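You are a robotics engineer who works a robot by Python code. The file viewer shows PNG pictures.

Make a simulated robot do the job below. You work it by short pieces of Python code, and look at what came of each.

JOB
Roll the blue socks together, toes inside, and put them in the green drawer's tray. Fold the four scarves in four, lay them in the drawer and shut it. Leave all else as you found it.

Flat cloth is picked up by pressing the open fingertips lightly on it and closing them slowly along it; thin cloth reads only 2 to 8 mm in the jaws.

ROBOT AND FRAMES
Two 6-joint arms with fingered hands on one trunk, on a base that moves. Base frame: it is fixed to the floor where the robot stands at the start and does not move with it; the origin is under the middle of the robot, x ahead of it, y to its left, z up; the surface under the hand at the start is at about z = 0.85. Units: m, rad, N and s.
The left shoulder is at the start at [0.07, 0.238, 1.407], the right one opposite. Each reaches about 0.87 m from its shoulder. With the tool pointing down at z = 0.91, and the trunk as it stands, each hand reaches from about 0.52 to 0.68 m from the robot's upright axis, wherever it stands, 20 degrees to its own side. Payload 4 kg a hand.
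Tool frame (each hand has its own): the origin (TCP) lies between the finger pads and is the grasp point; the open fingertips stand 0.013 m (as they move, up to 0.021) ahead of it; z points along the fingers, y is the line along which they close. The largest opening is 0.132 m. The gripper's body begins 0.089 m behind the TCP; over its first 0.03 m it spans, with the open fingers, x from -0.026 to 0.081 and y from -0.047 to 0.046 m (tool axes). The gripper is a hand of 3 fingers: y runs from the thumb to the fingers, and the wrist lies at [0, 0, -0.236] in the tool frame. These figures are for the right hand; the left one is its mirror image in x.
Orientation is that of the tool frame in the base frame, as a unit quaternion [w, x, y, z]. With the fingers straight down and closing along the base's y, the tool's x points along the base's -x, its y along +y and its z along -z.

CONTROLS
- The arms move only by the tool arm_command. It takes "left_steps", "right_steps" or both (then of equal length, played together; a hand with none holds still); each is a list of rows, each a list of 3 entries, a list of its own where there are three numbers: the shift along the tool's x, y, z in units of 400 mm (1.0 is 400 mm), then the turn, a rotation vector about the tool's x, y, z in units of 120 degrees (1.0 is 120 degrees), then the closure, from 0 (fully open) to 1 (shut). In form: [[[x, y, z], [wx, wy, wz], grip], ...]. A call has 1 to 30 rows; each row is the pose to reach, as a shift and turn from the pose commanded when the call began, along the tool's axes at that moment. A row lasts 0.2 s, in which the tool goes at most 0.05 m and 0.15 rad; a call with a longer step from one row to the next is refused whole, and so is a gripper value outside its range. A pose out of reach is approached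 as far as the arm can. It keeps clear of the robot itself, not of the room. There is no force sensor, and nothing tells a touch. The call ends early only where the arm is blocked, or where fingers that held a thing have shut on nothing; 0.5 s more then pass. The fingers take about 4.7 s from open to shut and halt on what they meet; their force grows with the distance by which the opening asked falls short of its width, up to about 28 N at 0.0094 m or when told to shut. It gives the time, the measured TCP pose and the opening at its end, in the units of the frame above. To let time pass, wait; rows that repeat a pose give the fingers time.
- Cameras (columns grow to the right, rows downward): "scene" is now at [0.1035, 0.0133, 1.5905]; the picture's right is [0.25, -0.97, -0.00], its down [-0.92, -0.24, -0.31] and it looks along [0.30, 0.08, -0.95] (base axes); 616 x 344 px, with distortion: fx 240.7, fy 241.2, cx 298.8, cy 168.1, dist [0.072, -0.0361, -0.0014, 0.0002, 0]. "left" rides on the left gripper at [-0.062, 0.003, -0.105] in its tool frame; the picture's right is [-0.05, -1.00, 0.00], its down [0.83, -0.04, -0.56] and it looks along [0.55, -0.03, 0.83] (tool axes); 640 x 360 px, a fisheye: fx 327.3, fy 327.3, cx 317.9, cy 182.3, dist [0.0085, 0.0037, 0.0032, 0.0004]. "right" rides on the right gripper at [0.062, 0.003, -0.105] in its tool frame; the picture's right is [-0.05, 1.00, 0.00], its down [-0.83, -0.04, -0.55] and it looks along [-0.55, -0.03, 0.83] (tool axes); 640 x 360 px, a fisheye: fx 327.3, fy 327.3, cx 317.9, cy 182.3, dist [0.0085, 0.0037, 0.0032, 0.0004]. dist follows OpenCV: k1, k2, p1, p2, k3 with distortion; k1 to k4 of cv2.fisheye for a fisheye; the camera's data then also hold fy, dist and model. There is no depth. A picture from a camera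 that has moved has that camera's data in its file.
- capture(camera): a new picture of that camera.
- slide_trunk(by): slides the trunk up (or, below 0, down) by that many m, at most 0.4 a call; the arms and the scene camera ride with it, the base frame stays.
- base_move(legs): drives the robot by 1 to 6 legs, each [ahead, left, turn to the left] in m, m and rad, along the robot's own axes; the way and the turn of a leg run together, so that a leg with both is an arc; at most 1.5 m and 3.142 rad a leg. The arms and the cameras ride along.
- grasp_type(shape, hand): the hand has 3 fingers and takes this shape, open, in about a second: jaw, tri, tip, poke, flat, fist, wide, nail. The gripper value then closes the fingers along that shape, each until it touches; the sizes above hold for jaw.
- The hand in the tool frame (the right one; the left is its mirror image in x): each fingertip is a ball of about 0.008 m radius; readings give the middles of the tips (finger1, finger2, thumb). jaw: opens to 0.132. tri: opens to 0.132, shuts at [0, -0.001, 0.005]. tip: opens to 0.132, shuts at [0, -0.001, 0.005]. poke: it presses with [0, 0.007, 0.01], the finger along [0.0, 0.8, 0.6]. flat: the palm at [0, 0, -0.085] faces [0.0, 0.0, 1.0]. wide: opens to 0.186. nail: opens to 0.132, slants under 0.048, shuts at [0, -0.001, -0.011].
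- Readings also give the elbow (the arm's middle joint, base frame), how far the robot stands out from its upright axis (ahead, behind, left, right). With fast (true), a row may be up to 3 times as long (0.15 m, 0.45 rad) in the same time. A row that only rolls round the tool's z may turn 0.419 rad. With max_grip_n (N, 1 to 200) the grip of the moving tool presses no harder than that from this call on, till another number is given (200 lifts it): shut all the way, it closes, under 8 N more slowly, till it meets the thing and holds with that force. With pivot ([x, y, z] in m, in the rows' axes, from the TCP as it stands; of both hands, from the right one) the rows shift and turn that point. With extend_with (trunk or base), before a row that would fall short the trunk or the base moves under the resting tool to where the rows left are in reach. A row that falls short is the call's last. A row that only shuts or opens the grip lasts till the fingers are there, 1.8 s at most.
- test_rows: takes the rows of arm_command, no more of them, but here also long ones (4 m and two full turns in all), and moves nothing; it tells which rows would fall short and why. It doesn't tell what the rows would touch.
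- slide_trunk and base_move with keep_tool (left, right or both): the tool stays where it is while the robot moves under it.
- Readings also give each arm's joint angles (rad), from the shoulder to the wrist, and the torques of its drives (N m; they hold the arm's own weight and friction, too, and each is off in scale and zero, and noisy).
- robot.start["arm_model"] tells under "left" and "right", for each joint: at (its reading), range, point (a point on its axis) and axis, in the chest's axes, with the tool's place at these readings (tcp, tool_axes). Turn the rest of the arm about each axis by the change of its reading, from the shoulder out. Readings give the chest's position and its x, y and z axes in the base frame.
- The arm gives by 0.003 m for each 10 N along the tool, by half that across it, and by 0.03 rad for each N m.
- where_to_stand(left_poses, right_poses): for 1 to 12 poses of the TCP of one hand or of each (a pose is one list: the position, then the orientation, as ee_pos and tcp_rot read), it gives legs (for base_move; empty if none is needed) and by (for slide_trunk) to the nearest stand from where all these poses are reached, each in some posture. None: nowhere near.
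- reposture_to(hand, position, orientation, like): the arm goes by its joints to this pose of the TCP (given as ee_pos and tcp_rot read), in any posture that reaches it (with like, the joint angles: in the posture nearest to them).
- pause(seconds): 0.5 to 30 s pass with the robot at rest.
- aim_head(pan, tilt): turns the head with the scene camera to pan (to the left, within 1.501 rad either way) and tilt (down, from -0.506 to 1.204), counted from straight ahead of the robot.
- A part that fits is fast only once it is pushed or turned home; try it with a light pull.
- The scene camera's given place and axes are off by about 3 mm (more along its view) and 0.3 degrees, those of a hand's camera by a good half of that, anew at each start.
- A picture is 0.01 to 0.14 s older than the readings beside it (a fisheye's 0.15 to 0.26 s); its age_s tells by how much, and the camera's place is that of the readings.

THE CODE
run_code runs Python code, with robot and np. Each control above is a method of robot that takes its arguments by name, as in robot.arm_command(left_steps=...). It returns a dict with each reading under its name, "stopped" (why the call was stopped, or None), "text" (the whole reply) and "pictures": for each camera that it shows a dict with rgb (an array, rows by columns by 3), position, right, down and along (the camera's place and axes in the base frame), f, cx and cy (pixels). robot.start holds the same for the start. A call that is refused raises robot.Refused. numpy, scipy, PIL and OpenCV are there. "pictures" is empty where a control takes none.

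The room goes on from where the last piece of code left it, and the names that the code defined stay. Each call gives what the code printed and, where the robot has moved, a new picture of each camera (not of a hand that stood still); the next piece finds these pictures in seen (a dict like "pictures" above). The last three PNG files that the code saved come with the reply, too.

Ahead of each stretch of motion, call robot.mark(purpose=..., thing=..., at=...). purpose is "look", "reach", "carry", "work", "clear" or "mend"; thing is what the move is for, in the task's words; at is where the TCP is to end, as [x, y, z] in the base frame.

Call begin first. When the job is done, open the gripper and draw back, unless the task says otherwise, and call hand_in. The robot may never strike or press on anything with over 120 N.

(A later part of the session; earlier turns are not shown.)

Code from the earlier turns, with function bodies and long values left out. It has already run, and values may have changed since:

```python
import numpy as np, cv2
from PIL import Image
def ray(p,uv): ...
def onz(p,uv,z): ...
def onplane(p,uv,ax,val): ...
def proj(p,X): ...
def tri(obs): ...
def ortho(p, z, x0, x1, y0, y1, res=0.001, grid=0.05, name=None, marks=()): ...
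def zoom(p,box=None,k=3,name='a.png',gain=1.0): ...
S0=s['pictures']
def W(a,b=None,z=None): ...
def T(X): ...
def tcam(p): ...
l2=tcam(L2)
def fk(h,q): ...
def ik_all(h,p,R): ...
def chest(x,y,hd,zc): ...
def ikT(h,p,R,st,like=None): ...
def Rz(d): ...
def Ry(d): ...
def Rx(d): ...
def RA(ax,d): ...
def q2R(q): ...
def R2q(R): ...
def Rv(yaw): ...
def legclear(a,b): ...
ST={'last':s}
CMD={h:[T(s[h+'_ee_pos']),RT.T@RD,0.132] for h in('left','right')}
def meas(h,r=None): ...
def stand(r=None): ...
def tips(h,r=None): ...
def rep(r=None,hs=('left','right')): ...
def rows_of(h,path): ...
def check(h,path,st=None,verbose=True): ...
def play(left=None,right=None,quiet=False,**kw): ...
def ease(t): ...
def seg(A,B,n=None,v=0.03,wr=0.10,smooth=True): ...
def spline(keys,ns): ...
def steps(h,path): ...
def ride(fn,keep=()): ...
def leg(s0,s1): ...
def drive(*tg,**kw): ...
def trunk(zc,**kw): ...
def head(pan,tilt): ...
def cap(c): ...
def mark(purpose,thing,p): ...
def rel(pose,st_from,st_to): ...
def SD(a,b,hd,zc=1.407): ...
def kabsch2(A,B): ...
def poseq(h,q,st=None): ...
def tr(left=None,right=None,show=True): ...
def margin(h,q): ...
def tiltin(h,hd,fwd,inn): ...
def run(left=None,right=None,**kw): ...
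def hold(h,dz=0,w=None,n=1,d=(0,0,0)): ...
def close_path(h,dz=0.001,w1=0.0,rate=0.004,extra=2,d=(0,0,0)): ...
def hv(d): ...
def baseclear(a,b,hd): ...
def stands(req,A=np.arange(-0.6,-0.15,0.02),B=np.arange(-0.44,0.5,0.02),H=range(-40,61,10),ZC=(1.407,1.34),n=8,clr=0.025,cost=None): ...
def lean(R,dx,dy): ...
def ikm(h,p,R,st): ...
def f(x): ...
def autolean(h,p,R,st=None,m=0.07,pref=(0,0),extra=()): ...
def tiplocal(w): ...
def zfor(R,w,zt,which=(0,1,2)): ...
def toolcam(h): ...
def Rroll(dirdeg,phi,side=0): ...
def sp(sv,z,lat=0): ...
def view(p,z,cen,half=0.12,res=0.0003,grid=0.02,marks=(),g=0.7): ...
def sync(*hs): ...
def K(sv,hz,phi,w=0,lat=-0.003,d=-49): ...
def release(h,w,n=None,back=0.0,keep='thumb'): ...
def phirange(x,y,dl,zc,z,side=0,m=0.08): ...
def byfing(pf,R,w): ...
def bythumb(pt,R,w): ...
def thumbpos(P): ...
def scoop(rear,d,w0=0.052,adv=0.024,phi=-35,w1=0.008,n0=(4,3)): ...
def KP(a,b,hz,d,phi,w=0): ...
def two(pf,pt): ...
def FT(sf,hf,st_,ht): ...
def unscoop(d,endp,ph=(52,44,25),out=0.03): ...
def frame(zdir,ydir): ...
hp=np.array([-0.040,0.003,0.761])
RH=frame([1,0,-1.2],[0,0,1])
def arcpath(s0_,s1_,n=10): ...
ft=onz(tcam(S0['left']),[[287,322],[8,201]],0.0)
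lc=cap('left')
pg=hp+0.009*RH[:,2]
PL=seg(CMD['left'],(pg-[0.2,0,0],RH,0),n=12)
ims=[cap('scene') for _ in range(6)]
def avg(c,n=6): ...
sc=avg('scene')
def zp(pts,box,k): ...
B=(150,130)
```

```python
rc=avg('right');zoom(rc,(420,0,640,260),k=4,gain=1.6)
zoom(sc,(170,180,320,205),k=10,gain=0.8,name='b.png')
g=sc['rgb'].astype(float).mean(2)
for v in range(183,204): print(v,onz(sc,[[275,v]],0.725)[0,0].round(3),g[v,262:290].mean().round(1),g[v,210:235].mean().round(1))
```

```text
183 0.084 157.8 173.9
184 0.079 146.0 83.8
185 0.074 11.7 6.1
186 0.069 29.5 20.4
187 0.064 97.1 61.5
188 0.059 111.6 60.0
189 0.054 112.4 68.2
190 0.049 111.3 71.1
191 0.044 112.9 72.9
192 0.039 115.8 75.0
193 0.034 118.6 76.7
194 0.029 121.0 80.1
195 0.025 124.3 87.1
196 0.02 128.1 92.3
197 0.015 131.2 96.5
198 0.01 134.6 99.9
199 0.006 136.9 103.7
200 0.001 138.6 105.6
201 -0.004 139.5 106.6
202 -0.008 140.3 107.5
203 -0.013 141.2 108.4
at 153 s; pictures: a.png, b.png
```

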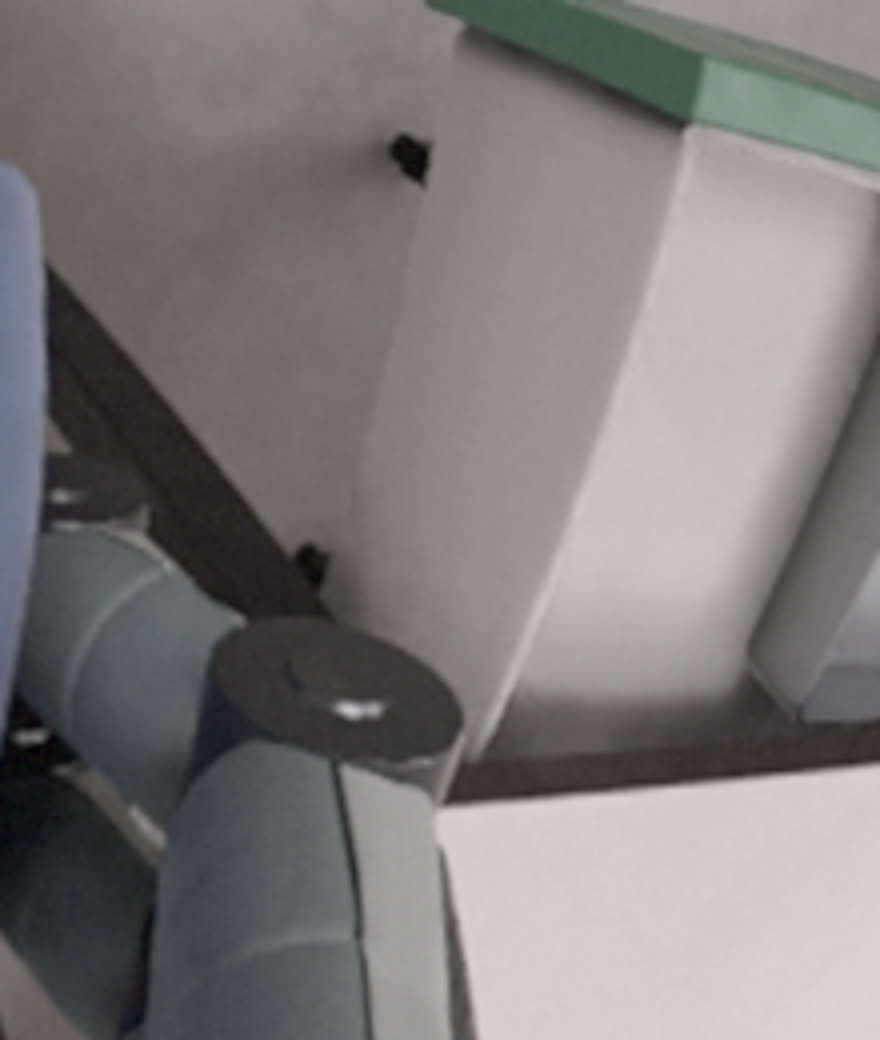

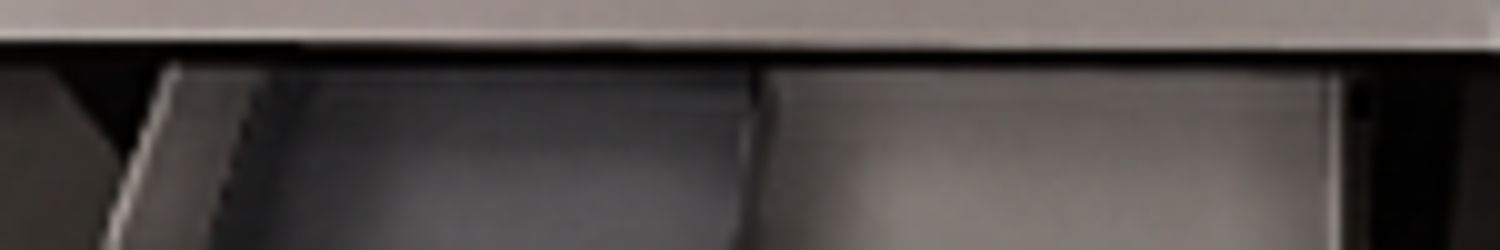

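```python
print(tri([(rc,(619.6,177.6)),(sc,(245.5,189.0))]),onplane(rc,[[607.1,165.1]],1,0.012))
print('wall top',onplane(rc,[[591,32],[540,189]],1,-0.228),'bottom',onplane(rc,[[535,8]],1,-0.228))
for i in range(4):
    run(hold('left',dz=-0.003 if i==0 else 0,d=(-0.013,0,0),n=2),None)
    if (meas('left')[0]-CMD['left'][0])[0]>0.006: break
```

```text
(array([0.039 , 0.0127, 0.7655]), [array([ 1.1, -4.9]), array([ 0.5, -2. ])]) [[0.0489 0.012  0.7324]]
wall top [[-0.1781 -0.228   0.821 ]
 [ 0.0046 -0.228   0.8266]] bottom [[-0.1768 -0.228   0.724 ]]
t 153.7 stopped None stand -0.599 -0.209 0.3 z1.421
  left p [-0.2438  0.0032  0.7496] err mm [ 3.5  0.2 -1.5] rot err [-0.  -0.2 -0.1] w 0.002 tipz [0.75   0.7494 0.7464] 
     q [-0.475, -0.068, 0.0, 1.491, -0.066, -0.314, -0.005] tq [0.13, -0.6, 0.52, 10.54, -0.02, 1.9, 0.01]
t 154.5 stopped None stand -0.599 -0.209 0.3 z1.420
  left p [-0.2573  0.0032  0.7495] err mm [ 3.   0.2 -1.6] rot err [-0.  -0.2 -0.1] w 0.002 tipz [0.7499 0.7502 0.7467] 
     q [-0.51, -0.07, 0.0, 1.508, -0.065, -0.3, -0.009] tq [-0.13, -0.62, 0.52, 10.61, -0.03, 2.05, 0.01]
t 155.2 stopped None stand -0.600 -0.209 0.3 z1.420
  left p [-0.2711  0.0032  0.7493] err mm [ 2.1  0.2 -1.8] rot err [-0.1 -0.2 -0.1] w 0.0018 tipz [0.7497 0.7499 0.7465] 
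     q [-0.543, -0.07, 0.0, 1.524, -0.061, -0.283, -0.014] tq [-0.49, -0.7, 0.31, 10.06, 0.03, 1.92, -0.01]
t 155.9 stopped None stand -0.600 -0.209 0.3 z1.420
  left p [-0.2841  0.0032  0.7492] err mm [ 2.1  0.2 -1.9] rot err [-0.1 -0.2 -0.1] w 0.0018 tipz [0.7496 0.7498 0.7464] 
     q [-0.574, -0.07, 0.0, 1.536, -0.058, -0.264, -0.017] tq [-1.13, -0.73, 0.47, 9.63, -0.01, 1.94, -0.03]
at 156 s; pictures: scene, left
```

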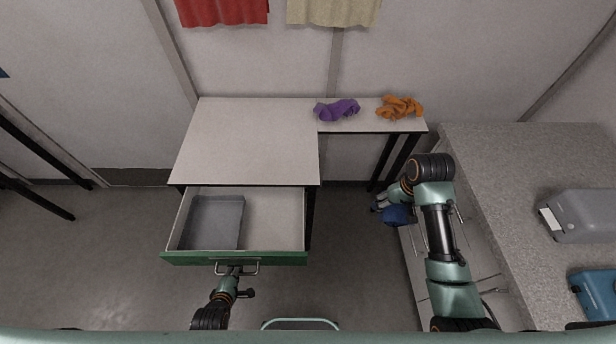

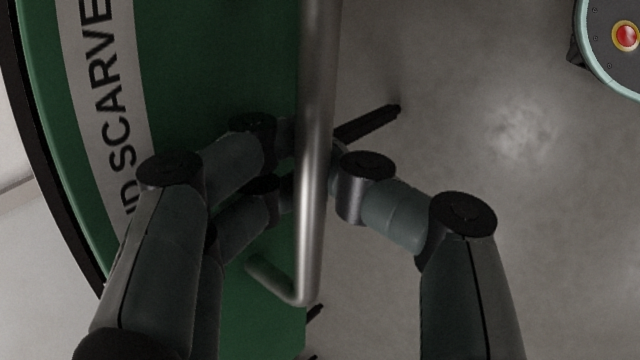

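```python
sync('left');p0=CMD['left'][0].copy()
PL=[(p0+[0,0,.002*min(i,2)],RH,w) for i,w in enumerate((0.006,0.012,0.018,0.024,0.03))]
Rp=frame([1,0,-0.9],[0,0,1])
PL+=spline([PL[-1],(p0-0.05*RH[:,2],RH,0.04),(np.array([-0.30,0.03,0.90]),Rp,0.05),(np.array([-0.2,0.05,0.99]),Rp,0.05)],[3,4,4])
check('left',PL);mark('clear',"the green drawer's handle",PL[-1][0])
run(PL,None)
mark('carry','the rolled socks',(-0.125,0.115,0.75))
drive((-0.58,0.375,0))
sc=avg('scene');rc=avg('right');zoom(sc,(280,130,500,300),k=6,gain=1.2)
```

```text
check left rows 16 worst margin,joint,row (0.162, 1, 7) max jump 0.13 q end [-0.62  0.15  0.    2.3   0.03 -0.84  0.13]
t 160.0 stopped None stand -0.601 -0.210 0.3 z1.421
  left p [-0.2019  0.0502  0.9921] err mm [-1.9  0.2  2.1] rot err [0.  0.2 0.2] w 0.0501 tipz [1.0133 1.0135 0.9643] 
     q [-0.634, 0.157, 0.0, 2.316, 0.023, -0.846, 0.14] tq [-1.4, 1.39, 0.56, 8.27, -0.22, 0.83, -0.02]
t 179.1 stopped None stand -0.581 0.375 0.1 z1.421
  left p [-0.1801  0.6326  0.9919] err mm [-1.9  0.2  2.1] rot err [0.  0.2 0.2] w 0.0501 tipz [1.0131 1.0133 0.9641] 
     q [-0.63, 0.157, 0.0, 2.313, 0.023, -0.845, 0.138] tq [-1.38, 1.44, 0.49, 8.2, -0.14, 0.74, 0.02]
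  right p [-0.1271  0.1042  0.965 ] err mm [ 0.7 -0.4  0.5] rot err [ 0.1  0.3 -0.2] w 0.0312 tipz [0.9582 0.9616 0.9613] 
     q [0.07, 0.14, 0.0, 1.901, 0.152, -1.854, -1.52] tq [8.03, 1.86, 0.15, 6.26, 0.1, 0.12, 0.01]
at 179 s; pictures: scene, right, left, a.png
```

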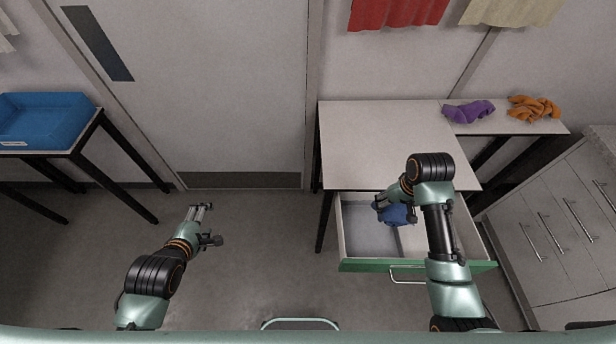

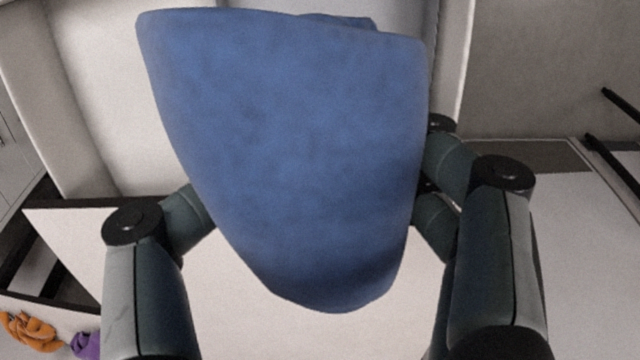

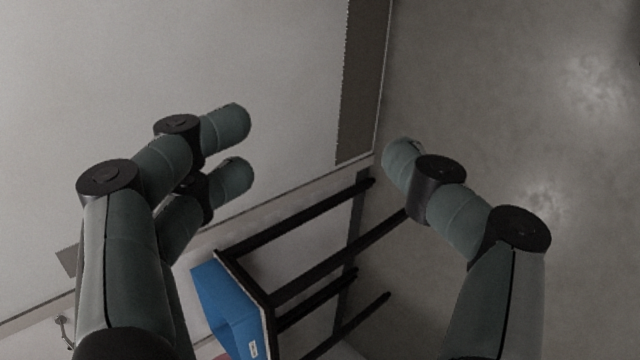

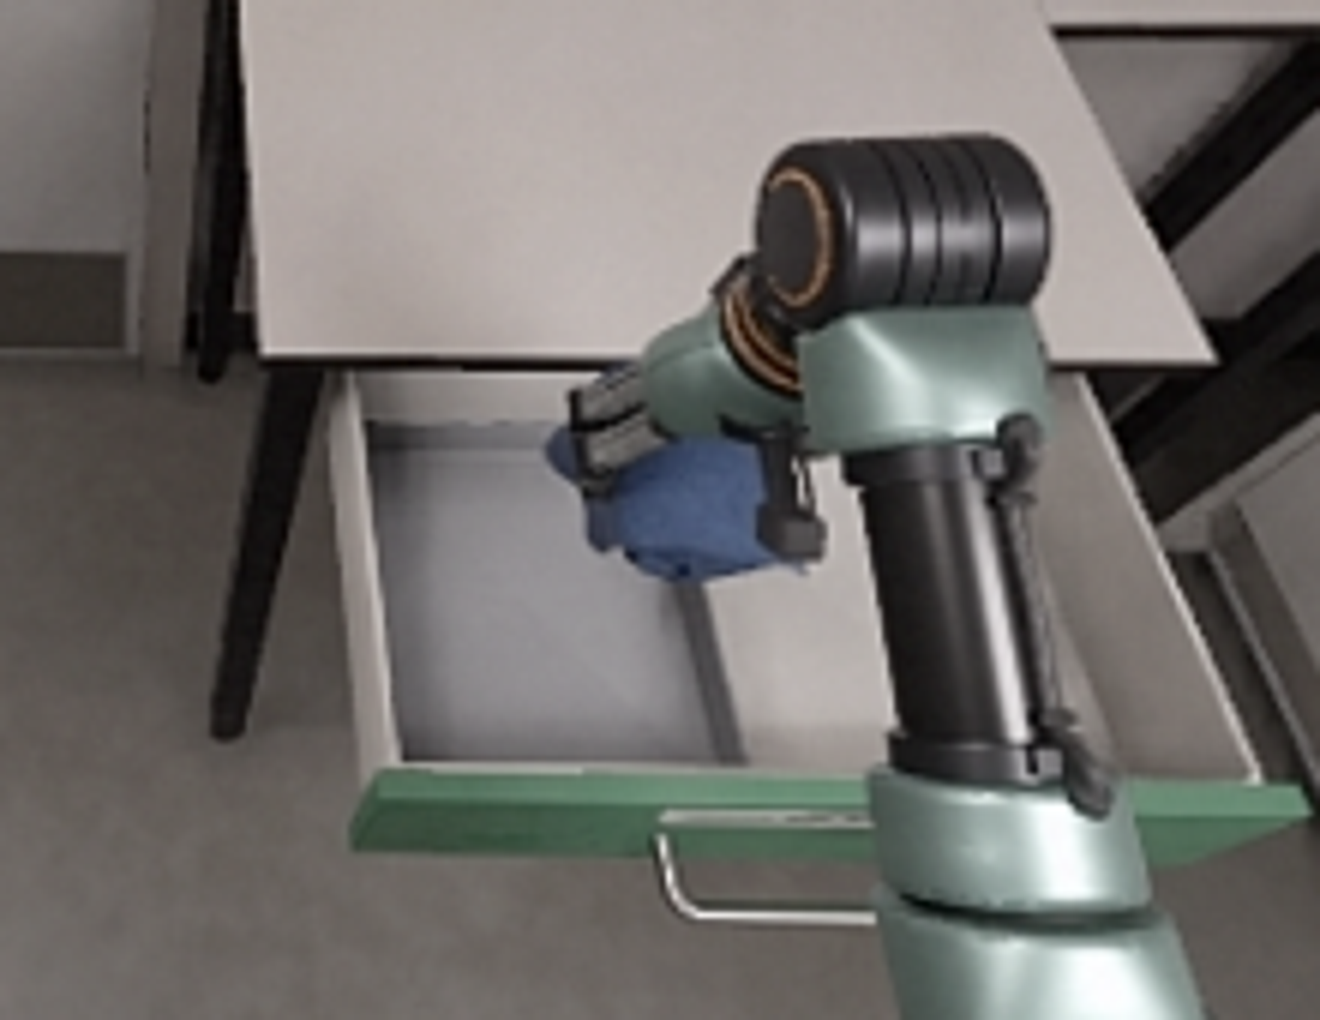

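```python
sync('right');R=Rv(90)
pe=np.array([-0.125,0.118,0.753])
print([ikT('right',pe,R,SD(-0.581,0.375,0,zc))[1:] for zc in(1.42,1.38,1.34)])
PR=spline([CMD['right'],(np.array([-0.127,0.095,0.81]),R,0.032),(np.array([-0.125,0.104,0.77]),R,0.032),(pe,R,0.032)],[6,3,3])
check('right',PR)
```

```text
[(np.float64(0.4131234294165568), 1), (np.float64(0.4224816048124139), 1), (np.float64(0.43287487399053065), 1)]
 check right rows 12 worst margin,joint,row (0.239, 5, 0) max jump 0.10 q end [ 0.2   0.04  0.    1.06  0.04 -1.27 -1.59]
at 179 s; pictures: none, as the robot has not moved
```

```python
run(None,PR,max_grip_n=8)
PR=[(pe,R,w) for w in np.linspace(0.032,0.108,15)[1:]]
PR+=spline([PR[-1],(pe+[0,0,0.13],R,0.108)],[6])
mark('clear','the rolled socks',PR[-1][0])
run(None,PR)
rc=avg('right');zoom(rc,(100,0,540,260),k=3,gain=1.3)
Image.fromarray(view(rc,0.75,(-0.125,0.115),half=0.13,res=0.0003)).save('b.png')
```

```text
t 181.9 stopped None stand -0.581 0.375 0.1 z1.421
  right p [-0.1246  0.1184  0.7529] err mm [ 0.4  0.4 -0.1] rot err [-0.  -0.1  0.1] w 0.0312 tipz [0.7473 0.748  0.7493] 
     q [0.192, 0.038, 0.0, 1.079, 0.042, -1.267, -1.59] tq [9.5, 0.11, 0.1, 5.86, 0.05, 0.01, 0.01]
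t 189.9 stopped None stand -0.581 0.375 0.1 z1.420
  right p [-0.1255  0.1183  0.8833] err mm [-0.5  0.3  0.3] rot err [-0.  -0.1 -0.1] w 0.1061 tipz [0.8776 0.8774 0.8797] 
     q [0.112, 0.058, 0.0, 1.599, 0.058, -1.707, -1.567] tq [9.19, 1.14, 0.04, 6.21, 0.15, -0.06, -0.02]
at 190 s; pictures: scene, right, a.png, b.png
```

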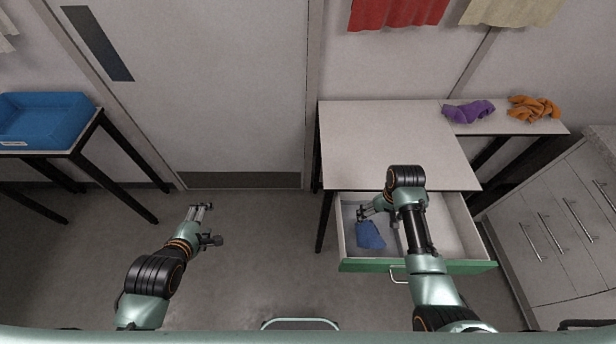

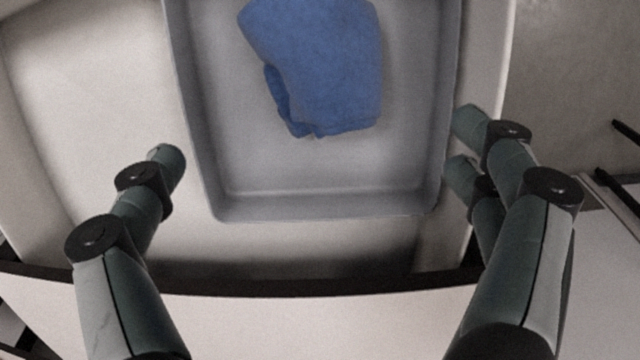

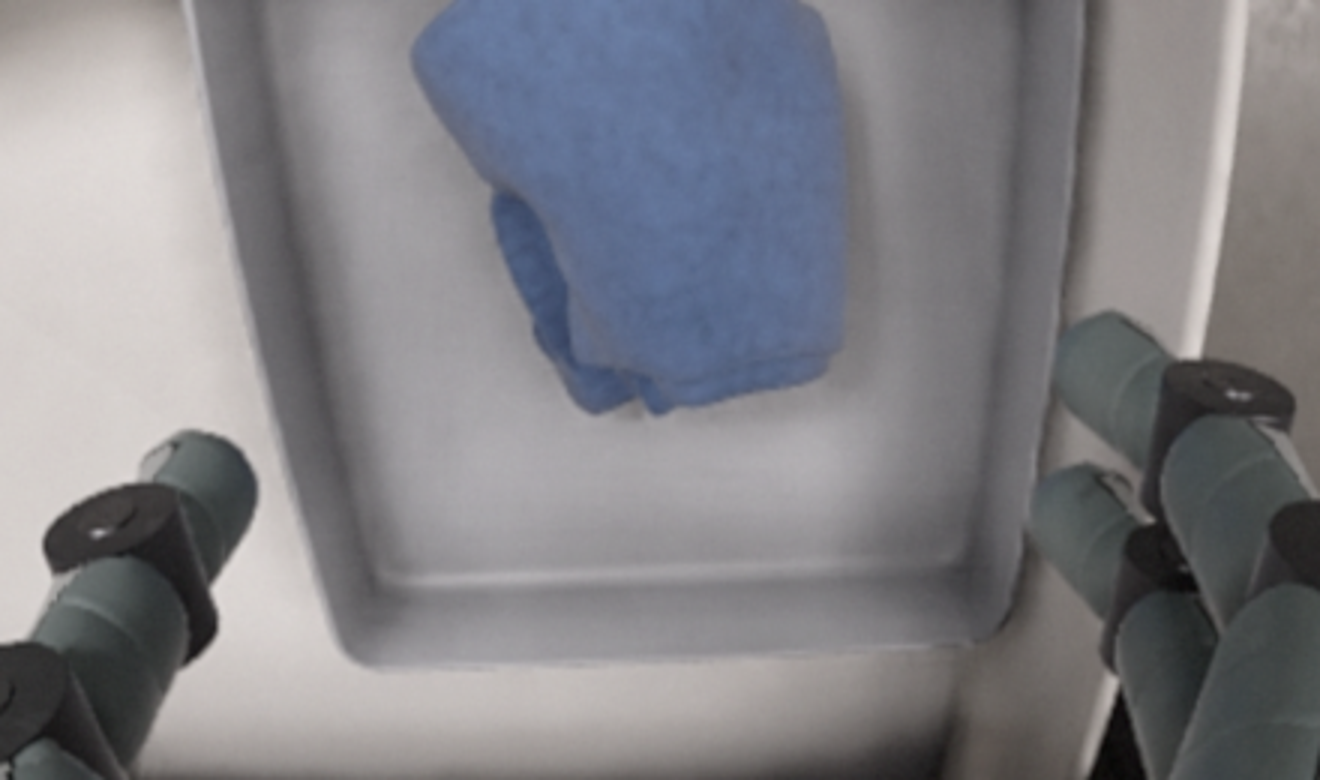

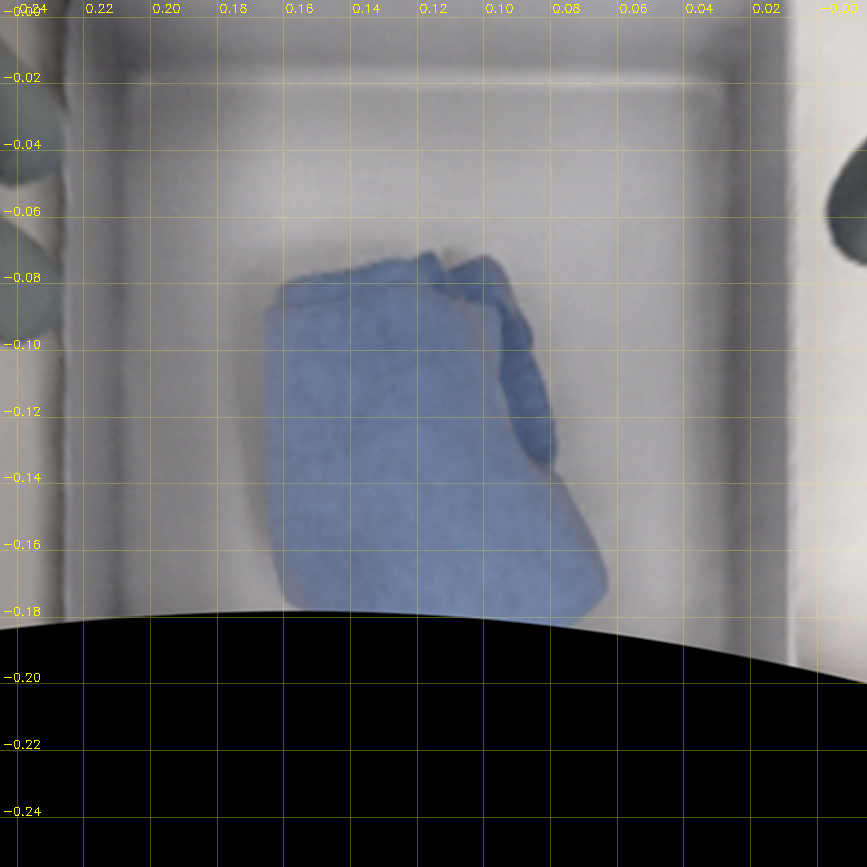

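```python
mark('look','the scarves on the rail',CMD['right'][0])
head(-0.3,0.6)
A1=avg('scene');
uv=proj(A1,[[0.42,0.28,1.42],[0.42,-0.55,1.15]]);print(uv)
zoom(A1,(240,40,470,170),k=7,gain=1.2)
zoom(l2,(190,90,480,180),k=5.5,gain=1.2,name='b.png')
```

```text
[[243.3775  83.6396]
 [424.2101 126.2035]]
at 191 s; pictures: scene, a.png, b.png
```

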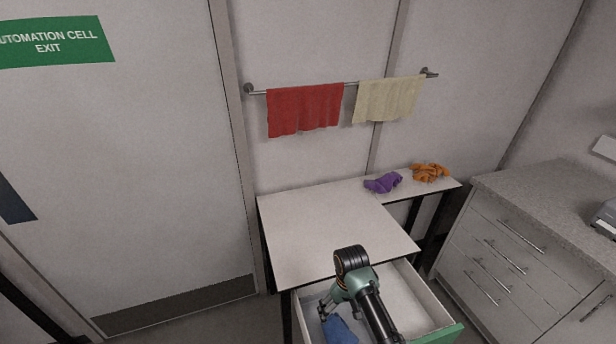

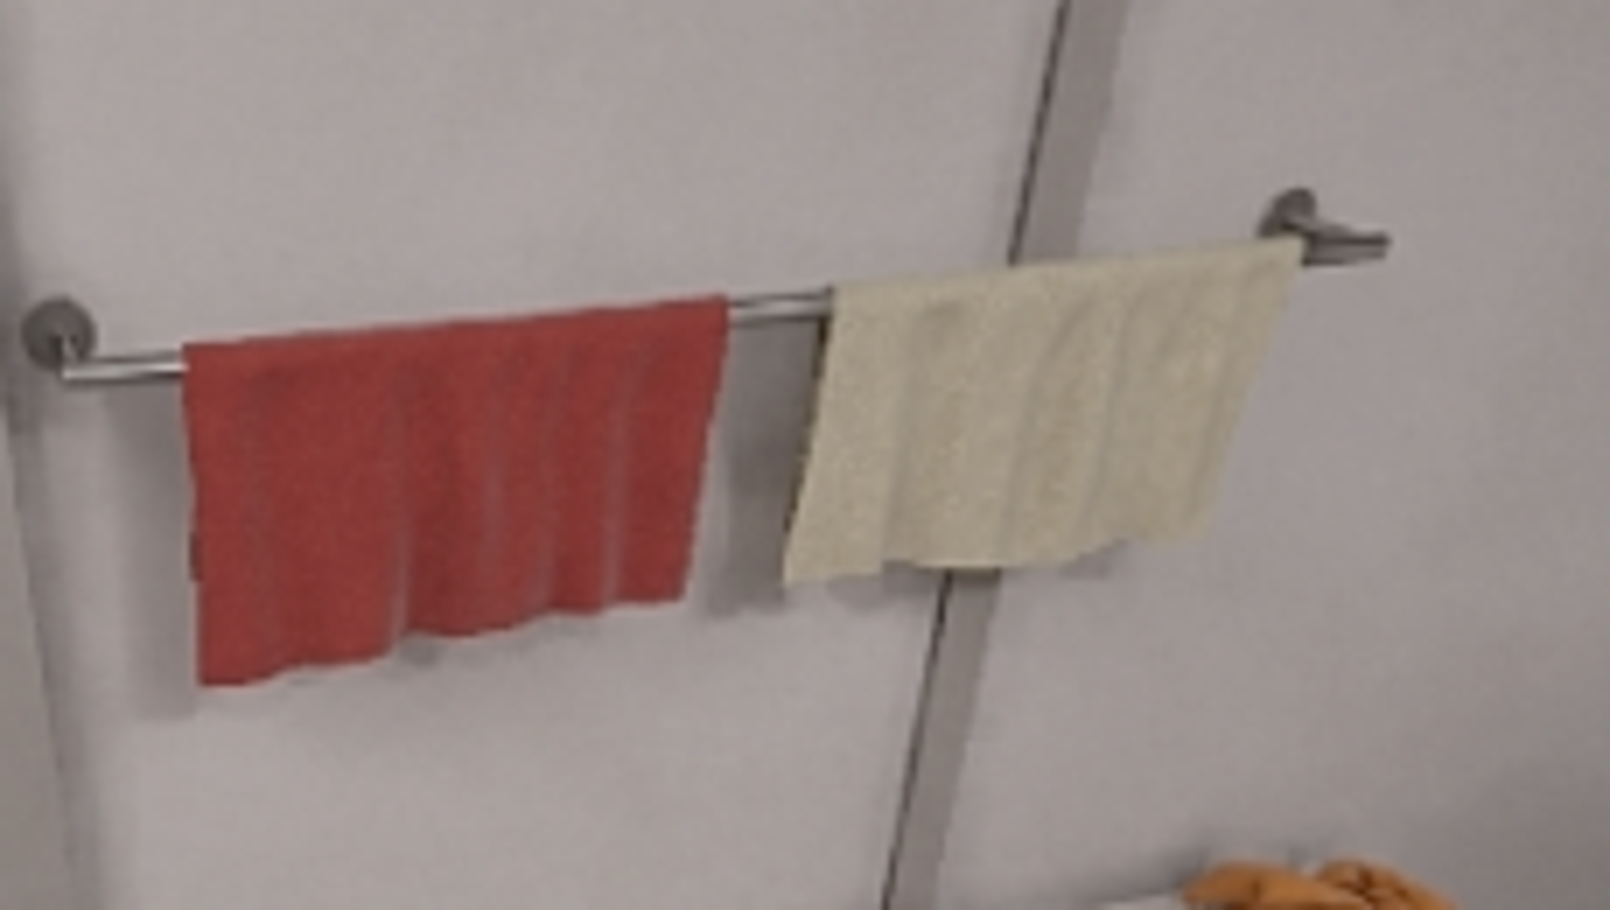

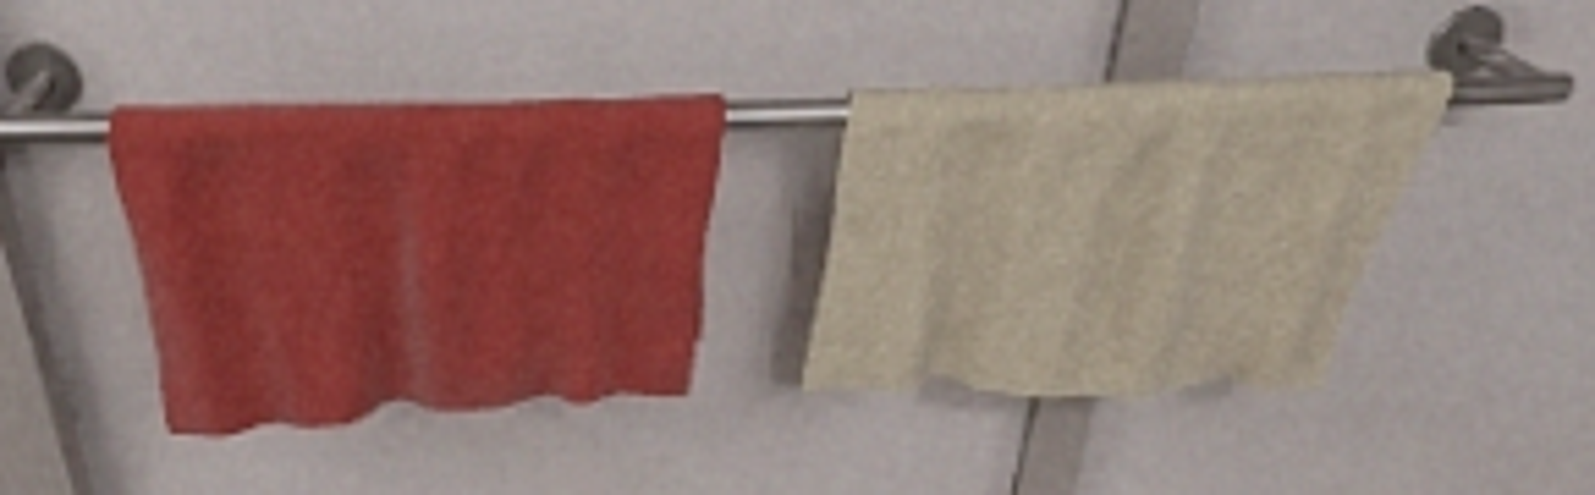

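```python
for nm,pa,pb in(('red L',(201,686),(168,433)),('red R',(682,599),(690,396)),('beige L',(785,584),(804,388)),('beige R',(1200,538),(1322,385)),('red topL',(183,347),(112,108)),('red topR',(727,296),(724,95)),('beige tL',(833,288),(851,91)),('beige tR',(1303,238),(1451,73))):
    print(nm,tri([(A1,zp(pa,(240,40),7)),(l2,zp(pb,(190,90),5.5))]))
print('back flap',onplane(A1,zp([[193,580],[785,525]],(240,40),7),0,0.44))
def Rp_(h,pitch,inn=0,roll=0,up=True):
    "tool pointing along +a, pitched (deg, + up), swung inward by inn (about the closing axis), fingers on top if up"
    sg=1 if h=='left' else -1
    R=frame([1,0,0],[0,0,1 if up else -1])
    return Ry(-pitch)@Rz(-sg*inn)@Rx(sg*roll)@R
for zc in(1.42,1.36):
  for pt in(45,30,10,-10,-30,-50,-70,-90):
    z=np.interp(pt,[-90,-50,0,45],[0.87,1.0,1.15,1.23]);a=np.interp(pt,[-90,-50,0,45],[0.1,0.2,0.3,0.41])
    q,m,j=ikT('left',np.array([a,0.135,z]),Rp_('left',pt,20),SD(-0.36,0,0,zc));print(zc,pt,np.round(q,2) if q is not None else None,round(m,2),j)
```

```text
red L (array([0.4293, 0.209 , 1.202 ]), [array([0., 0.]), array([ 0., -0.])])
red R (array([ 0.4298, -0.0926,  1.2153]), [array([0. , 0.1]), array([-0. , -0.1])])
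beige L (array([ 0.4261, -0.1593,  1.219 ]), [array([-0.1, -0.2]), array([0.1, 0.3])])
beige R (array([ 0.4377, -0.4741,  1.2021]), [array([0.1, 0.1]), array([-0.1, -0.2])])
red topL (array([0.438 , 0.2025, 1.391 ]), [array([-0. , -0.1]), array([0.1, 0.2])])
red topR (array([ 0.4359, -0.104 ,  1.3926]), [array([-0. , -0.2]), array([0.1, 0.2])])
beige tL (array([ 0.4366, -0.1697,  1.3918]), [array([-0.1, -0.3]), array([0.1, 0.5])])
beige tR (array([ 0.4233, -0.4706,  1.396 ]), [array([-0.1, -0.2]), array([0.1, 0.3])])
back flap [[ 0.44    0.2069  1.2625]
 [ 0.44   -0.1625  1.2505]]
1.42 45 None -9 -1
1.42 30 [ 0.42 -0.04  0.    1.09  2.54 -0.65 -2.69] 0.3 1
1.42 10 [ 0.16 -0.06  0.    1.57  1.55 -0.35 -1.61] 0.21 1
1.42 -10 [ 0.03 -0.08  0.    1.82  0.64 -0.57 -0.64] 0.18 1
1.42 -30 [-0.01 -0.09  0.    1.89  0.39 -0.91 -0.33] 0.16 1
1.42 -50 [ 0.02 -0.08  0.    1.86  0.3  -1.22 -0.16] 0.17 1
1.42 -70 [ 0.06 -0.07  0.    1.73  0.28 -1.46 -0.05] 0.19 1
1.42 -90 [ 0.14 -0.06  0.    1.48  0.29 -1.61  0.02] 0.22 1
1.36 45 [ 0.72 -0.04  0.    0.74  2.7  -0.93 -2.91] 0.1 6
1.36 30 [ 0.41 -0.05  0.    1.3   2.34 -0.5  -2.46] 0.28 1
1.36 10 [ 0.18 -0.07  0.    1.73  1.08 -0.4  -1.12] 0.19 1
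1.36 -10 [ 0.08 -0.1   0.    1.95  0.49 -0.73 -0.48] 0.15 1
1.36 -30 [ 0.05 -0.1   0.    2.03  0.33 -1.09 -0.25] 0.13 1
1.36 -50 [ 0.08 -0.1   0.    1.99  0.27 -1.4  -0.11] 0.14 1
1.36 -70 [ 0.1  -0.09  0.    1.88  0.27 -1.64 -0.  ] 0.16 1
1.36 -90 [ 0.14 -0.07  0.    1.66  0.29 -1.79  0.08] 0.2 1
at 191 s; pictures: none, as the robot has not moved
```

```python
sync()
st=stand();st1=SD(-0.35,0.058,0,st[3])
gL=np.array([0.429,0.209-0.021,1.202+0.021]);gR=np.array([0.430,-0.093+0.021,1.2145+0.021])
RLu=Rp_('left',33,17);RRu=Rp_('right',33,17)
for zc in(1.42,1.39,1.36): print(ikT('left',gL,RLu,SD(-0.35,0.058,0,zc)),ikT('right',gR,RRu,SD(-0.35,0.058,0,zc)))
pre=np.array([-0.09,0,-0.045])
gl=rel((gL+pre,RLu,0.05),st1,st);gr=rel((gR+pre,RRu,0.05),st1,st)
c,Rc=chest(*st)
def mid(h,x,y,z,pt,inn): return (np.array([c[0],c[1],0])+Rc@np.array([x,y,z]),Rc@Rp_(h,pt,inn),0.05)
PL=spline([CMD['left'],mid('left',0.52,0.17,1.07,-20,20),mid('left',0.62,0.14,1.14,8,22),gl],[8,6,6])
PR=spline([CMD['right'],mid('right',0.52,-0.17,1.05,-30,20),mid('right',0.62,-0.14,1.14,8,22),gr],[15,7,6])
PL=[tuple(CMD['left'])]*0+spline([CMD['left'],mid('left',0.52,0.17,1.07,-20,20),mid('left',0.62,0.14,1.14,8,22),gl],[15,7,6])
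check('left',PL);check('right',PR);print(steps('left',PL),steps('right',PR),tr(PL,PR))
```

```text
(array([ 0.6319, -0.0682,  0.    ,  0.7758,  2.7122, -0.7637, -2.8933]), np.float64(0.10870338807067981), 6) (array([ 0.6216, -0.0696,  0.    ,  0.8336,  2.6892, -0.7205, -2.8639]), np.float64(0.13805779859101452), 6)
(array([ 0.6019, -0.0722,  0.    ,  0.9223,  2.6486, -0.6587, -2.8153]), np.float64(0.18666851269595242), 6) (array([ 0.5997, -0.0737,  0.    ,  0.9657,  2.6215, -0.6224, -2.7829]), np.float64(0.2190422958011382), 6)
(array([ 0.5903, -0.0762,  0.    ,  1.0363,  2.5731, -0.5695, -2.7276]), np.float64(0.27434862037764773), 6) (array([ 0.5934, -0.0776,  0.    ,  1.0706,  2.5399, -0.5379, -2.6898]), np.float64(0.3122093087638511), 6)
 check left rows 28 worst margin,joint,row (0.152, 6, 27) max jump 0.28 q end [ 0.29 -0.08  0.    1.16  2.66 -0.73 -2.85]
 check right rows 28 worst margin,joint,row (0.169, 1, 27) max jump 0.33 q end [ 0.28 -0.08  0.    1.2   2.63 -0.7  -2.82]
(np.float64(0.0198), np.float64(0.074)) (np.float64(0.0219), np.float64(0.112)) True
at 191 s; pictures: scene
```

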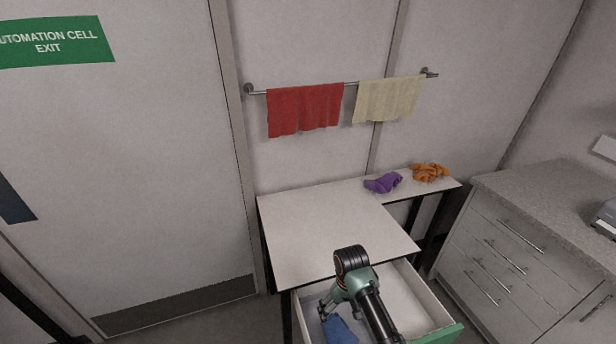

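```python
mark('reach','the red scarf (hem corners)',gL+pre)
play(PL,PR,max_grip_n=200)
drive((-0.35,0.058,0))
head(0.0,0.75)
sc=avg('scene');lc=avg('left');rc=avg('right')
for nm,c_,X in(('L',lc,[0.429,0.209,1.202]),('R',rc,[0.430,-0.093,1.2153])): print(nm,proj(c_,X),proj(sc,X))
zoom(sc,(200,30,400,170),k=6,gain=1.2)
```

```text
t 198.3 stopped None stand -0.579 0.375 0.1 z1.421
  left p [0.1075 0.5054 1.1787] err mm [-0.7 -0.1  0.7] rot err [-0.2  0.   0. ] w 0.0501 tipz [1.207  1.2113 1.1519] 
     q [0.272, -0.084, 0.0, 1.189, 2.651, -0.728, -2.845] tq [8.19, -1.83, 0.46, 8.44, 0.19, -0.55, 0.05]
  right p [0.1095 0.2455 1.1907] err mm [ 0.1 -0.   0.2] rot err [ 0.3 -0.1  0.1] w 0.0496 tipz [1.219  1.2229 1.1641] 
     q [0.271, -0.086, 0.0, 1.227, 2.627, -0.695, -2.813] tq [11.22, -1.33, 0.26, 7.35, 0.22, -0.52, 0.03]
t 201.4 stopped None stand -0.350 0.057 0.1 z1.421
  left p [0.3363 0.1879 1.1786] err mm [-0.7 -0.1  0.7] rot err [-0.2  0.   0. ] w 0.0501 tipz [1.2069 1.2112 1.1518] 
     q [0.274, -0.084, 0.0, 1.187, 2.649, -0.726, -2.843] tq [8.17, -1.69, 0.54, 8.49, 0.26, -0.61, 0.03]
  right p [ 0.3379 -0.0723  1.1905] err mm [ 0.1 -0.   0.2] rot err [ 0.3 -0.1  0.1] w 0.0496 tipz [1.2188 1.2227 1.1639] 
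     q [0.271, -0.086, 0.0, 1.227, 2.625, -0.695, -2.812] tq [11.07, -1.69, 0.11, 7.31, 0.28, -0.58, 0.0]
L [[360.7331 164.6072]] [[251.2463 129.7433]]
R [[277.9476 164.3093]] [[346.9778 126.06  ]]
at 203 s; pictures: scene, right, left, a.png
```

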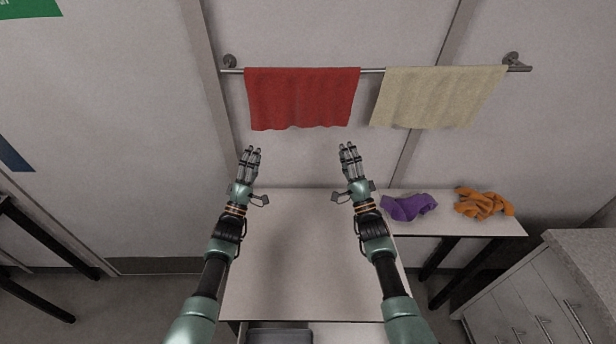

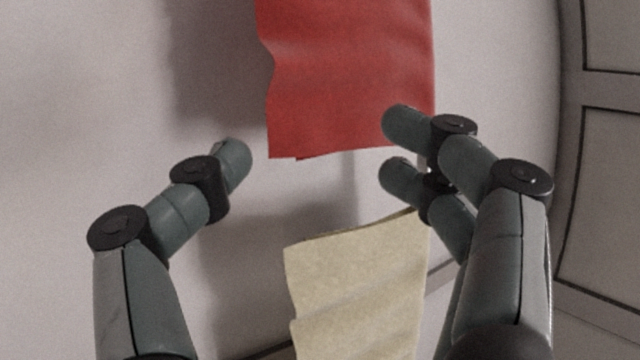

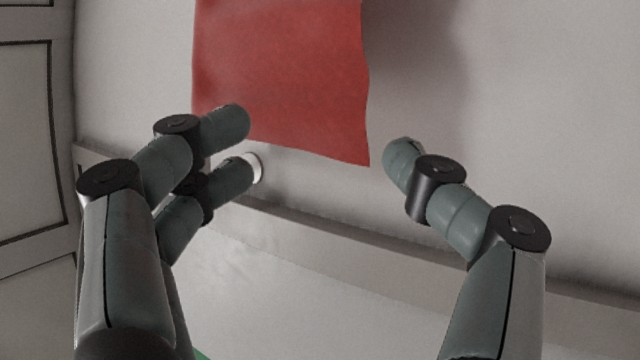

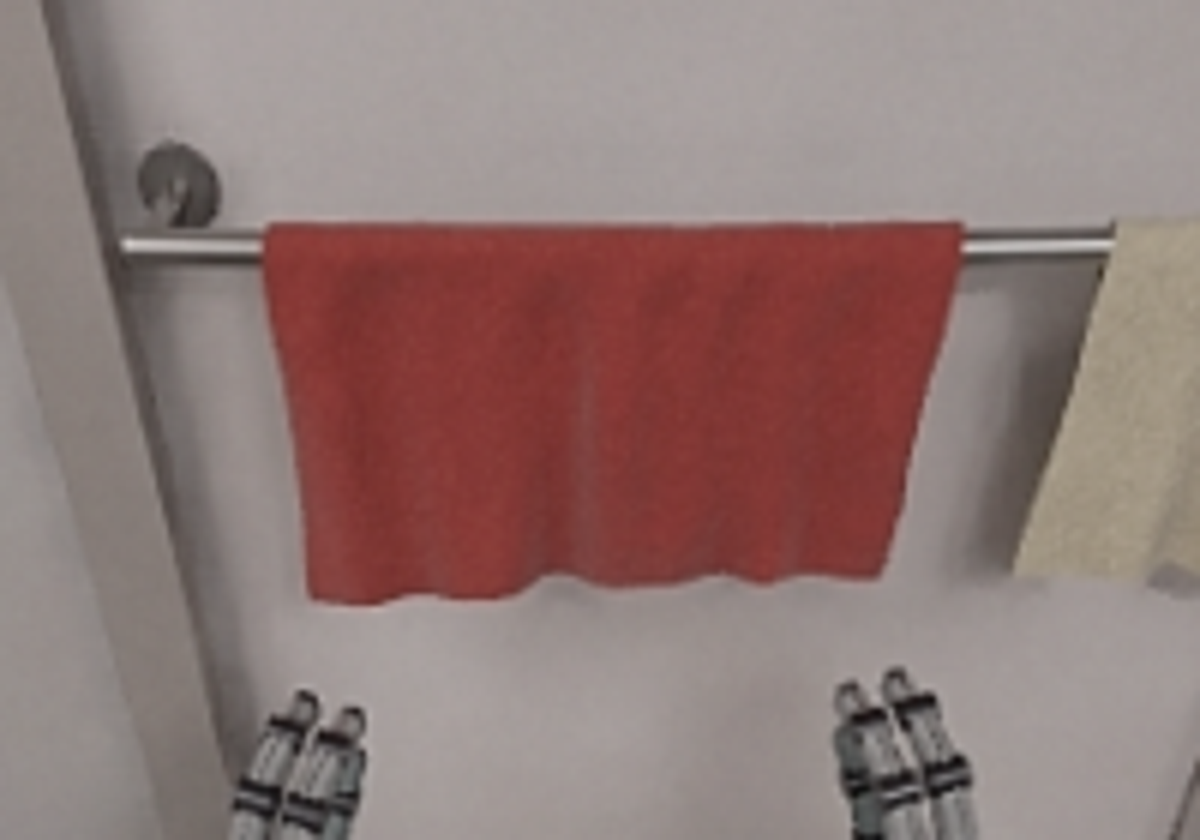

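```python
cL,e1=tri([(lc,(369.5,166.5)),(sc,zp((311,598),(200,30),6))]);cR,e2=tri([(rc,(268.5,158)),(sc,zp((882,577),(200,30),6))])
print(cL,e1,cR,e2,onplane(rc,[[296,160]],0,0.45))
sync()
gL=cL+[0.0,-0.021,0.021]-0.004*RLu[:,2];gR=cR+[0.0,0.021,0.021]-0.004*RRu[:,2]
def hemgrab(h,g,R):
    P=spline([CMD[h],(g+[-0.02,0,-0.034],R,0.05),(g+[0,0,-0.018],R,0.05),(g,R,0.046)],[4,2,3])
    return P+[(g,R,w) for w in np.linspace(0.046,0,10)[1:]]+[(g,R,0)]*2
PL=hemgrab('left',gL,RLu);PR=hemgrab('right',gR,RRu)
check('left',PL);check('right',PR)
mark('reach','the red scarf (hem corners)',gL)
run(PL,PR)
```

```text
[0.4366 0.2105 1.1987] [array([ 0.1, -0.8]), array([-0.2,  0. ])] [ 0.4371 -0.0912  1.2121] [array([0.5, 2.8]), array([-0.6, -0.1])] [[ 0.45   -0.0974  1.2393]]
 check left rows 20 worst margin,joint,row (0.036, 6, 4) max jump 0.13 q end [ 0.67 -0.06  0.    0.69  2.73 -0.81 -2.91]
 check right rows 20 worst margin,joint,row (0.061, 6, 4) max jump 0.12 q end [ 0.65 -0.07  0.    0.77  2.71 -0.75 -2.89]
t 208.9 stopped None stand -0.349 0.057 0.1 z1.420
  left p [0.4328 0.1904 1.2183] err mm [-0.5 -0.3  0.7] rot err [-0.2  0.   0.1] w 0.0043 tipz [1.2243 1.2243 1.2151] 
     q [0.642, -0.065, 0.0, 0.749, 2.724, -0.784, -2.902] tq [11.7, -1.15, 0.57, 8.27, 0.23, -0.6, 0.02]
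  right p [ 0.4344 -0.0713  1.2307] err mm [ 0.5  0.1 -0.3] rot err [0.2 0.  0.2] w 0.0043 tipz [1.2341 1.2385 1.2286] 
     q [0.634, -0.07, 0.0, 0.805, 2.7, -0.742, -2.876] tq [15.93, -1.34, 0.08, 7.01, 0.3, -0.65, 0.0]
at 209 s; pictures: scene, right, left
```

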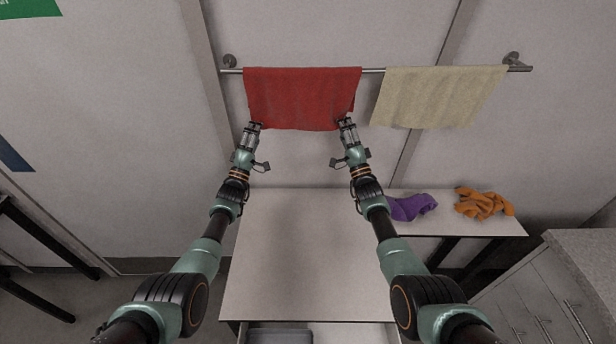

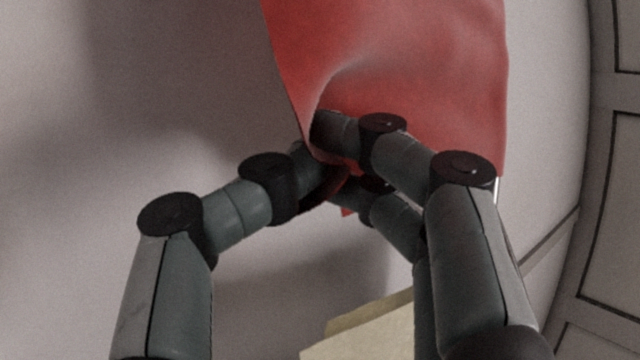

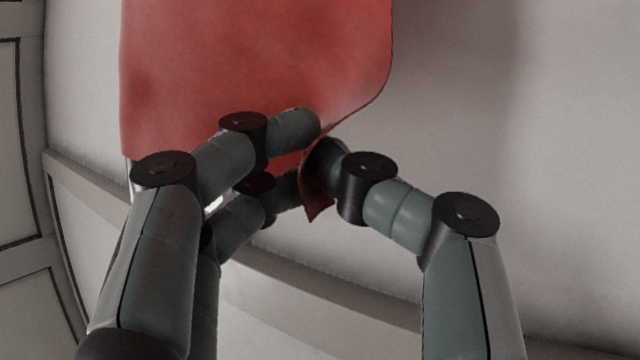

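```python
BC=0.0595;HW=0.131
def pair(a,z,pt,inn,w=0,bc=None,hw=None):
    bc=BC if bc is None else bc;hw=HW if hw is None else hw
    return (np.array([a,bc+hw,z]),Rp_('left',pt,inn),w),(np.array([a,bc-hw,z]),Rp_('right',pt,inn),w)
def pspline(keys,ns):
    return spline([CMD['left']]+[k[0] for k in keys],ns),spline([CMD['right']]+[k[1] for k in keys],ns)
PL,PR=pspline([pair(0.33,1.215,25,19)],[6])
check('left',PL);check('right',PR)
mark('carry','the red scarf',(0.35,BC+HW,0.94))
run(PL,PR)
```

```text
check left rows 6 worst margin,joint,row (0.171, 6, 0) max jump 0.15 q end [ 0.19 -0.07  0.    1.5   2.24 -0.45 -2.36]
 check right rows 6 worst margin,joint,row (0.165, 1, 5) max jump 0.14 q end [ 0.19 -0.09  0.    1.5   2.23 -0.45 -2.37]
t 210.9 stopped None stand -0.352 0.057 0.1 z1.421
  left p [0.3281 0.1906 1.2159] err mm [-1.9  0.1  0.9] rot err [-0.3 -0.1  0.2] w 0.0043 tipz [1.2221 1.2221 1.2124] 
     q [0.185, -0.079, 0.0, 1.511, 2.238, -0.445, -2.367] tq [8.09, -1.09, 0.47, 8.18, 0.46, -0.56, -0.01]
  right p [ 0.3297 -0.0715  1.2159] err mm [-0.3  0.   0.9] rot err [0.2 0.  0.2] w 0.0043 tipz [1.2195 1.2234 1.2133] 
     q [0.19, -0.086, 0.0, 1.506, 2.224, -0.449, -2.36] tq [11.25, -1.14, 0.37, 7.07, 0.43, -0.56, -0.04]
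at 211 s; pictures: scene, right, left
```

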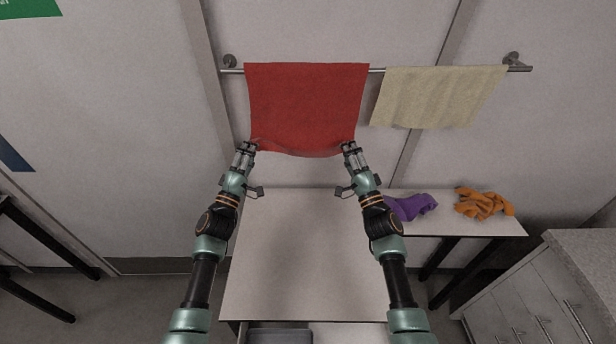

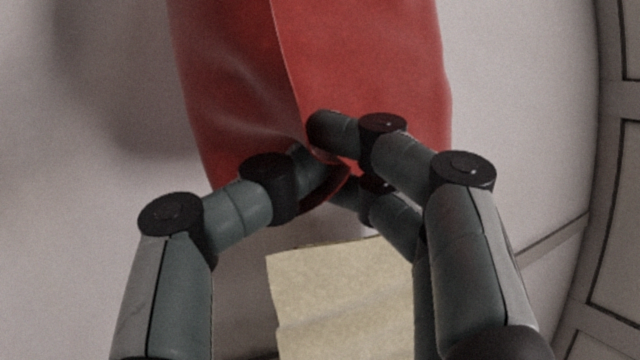

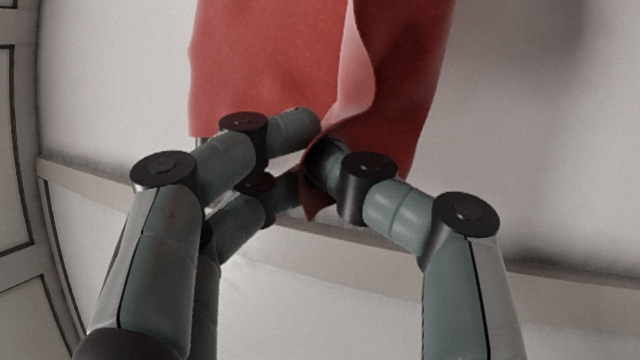

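```python
HW=0.133
PL,PR=pspline([pair(0.21,1.20,10,21),pair(0.08,1.19,-8,22),pair(0.02,1.18,-15,22)],[7,8,5])
check('left',PL);check('right',PR)
```

```text
check left rows 20 worst margin,joint,row (-0.197, 1, 19) max jump 0.17 q end [-0.87 -0.27  0.    2.67  0.79 -0.78 -0.87]
 check right rows 20 worst margin,joint,row (-0.391, 1, 19) max jump 0.17 q end [-0.88 -0.36  0.    2.67  0.81 -0.84 -0.97]
at 211 s; pictures: none, as the robot has not moved
```

```python
PL,PR=pspline([pair(0.22,1.195,10,21),pair(0.12,1.175,-14,23)],[7,8])
check('left',PL);check('right',PR)
run(PL,PR)
sc=avg('scene');zoom(sc,(180,100,430,340),k=4,gain=1.2)
```

```text
check left rows 15 worst margin,joint,row (0.062, 3, 14) max jump 0.16 q end [-0.43 -0.1   0.    2.45  0.58 -0.83 -0.53]
 check right rows 15 worst margin,joint,row (0.03, 1, 14) max jump 0.16 q end [-0.44 -0.15  0.    2.45  0.58 -0.85 -0.58]
t 219.7 stopped None stand -0.353 0.057 0.1 z1.421
  left p [0.1196 0.1928 1.1757] err mm [-0.4  0.3  0.7] rot err [-0.1 -0.2  0.4] w 0.0036 tipz [1.1825 1.1778 1.1725] 
     q [-0.44, -0.113, 0.0, 2.457, 0.586, -0.826, -0.541] tq [0.9, -0.52, 0.4, 7.77, 0.62, 0.88, -0.03]
  right p [ 0.1192 -0.0733  1.1759] err mm [-0.8  0.2  0.9] rot err [-0.1 -0.1  0. ] w 0.0032 tipz [1.181  1.179  1.1747] 
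     q [-0.442, -0.159, 0.0, 2.459, 0.583, -0.848, -0.585] tq [1.72, -1.72, 0.11, 6.82, 0.49, 0.73, 0.01]
at 222 s; pictures: scene, right, left, a.png
```

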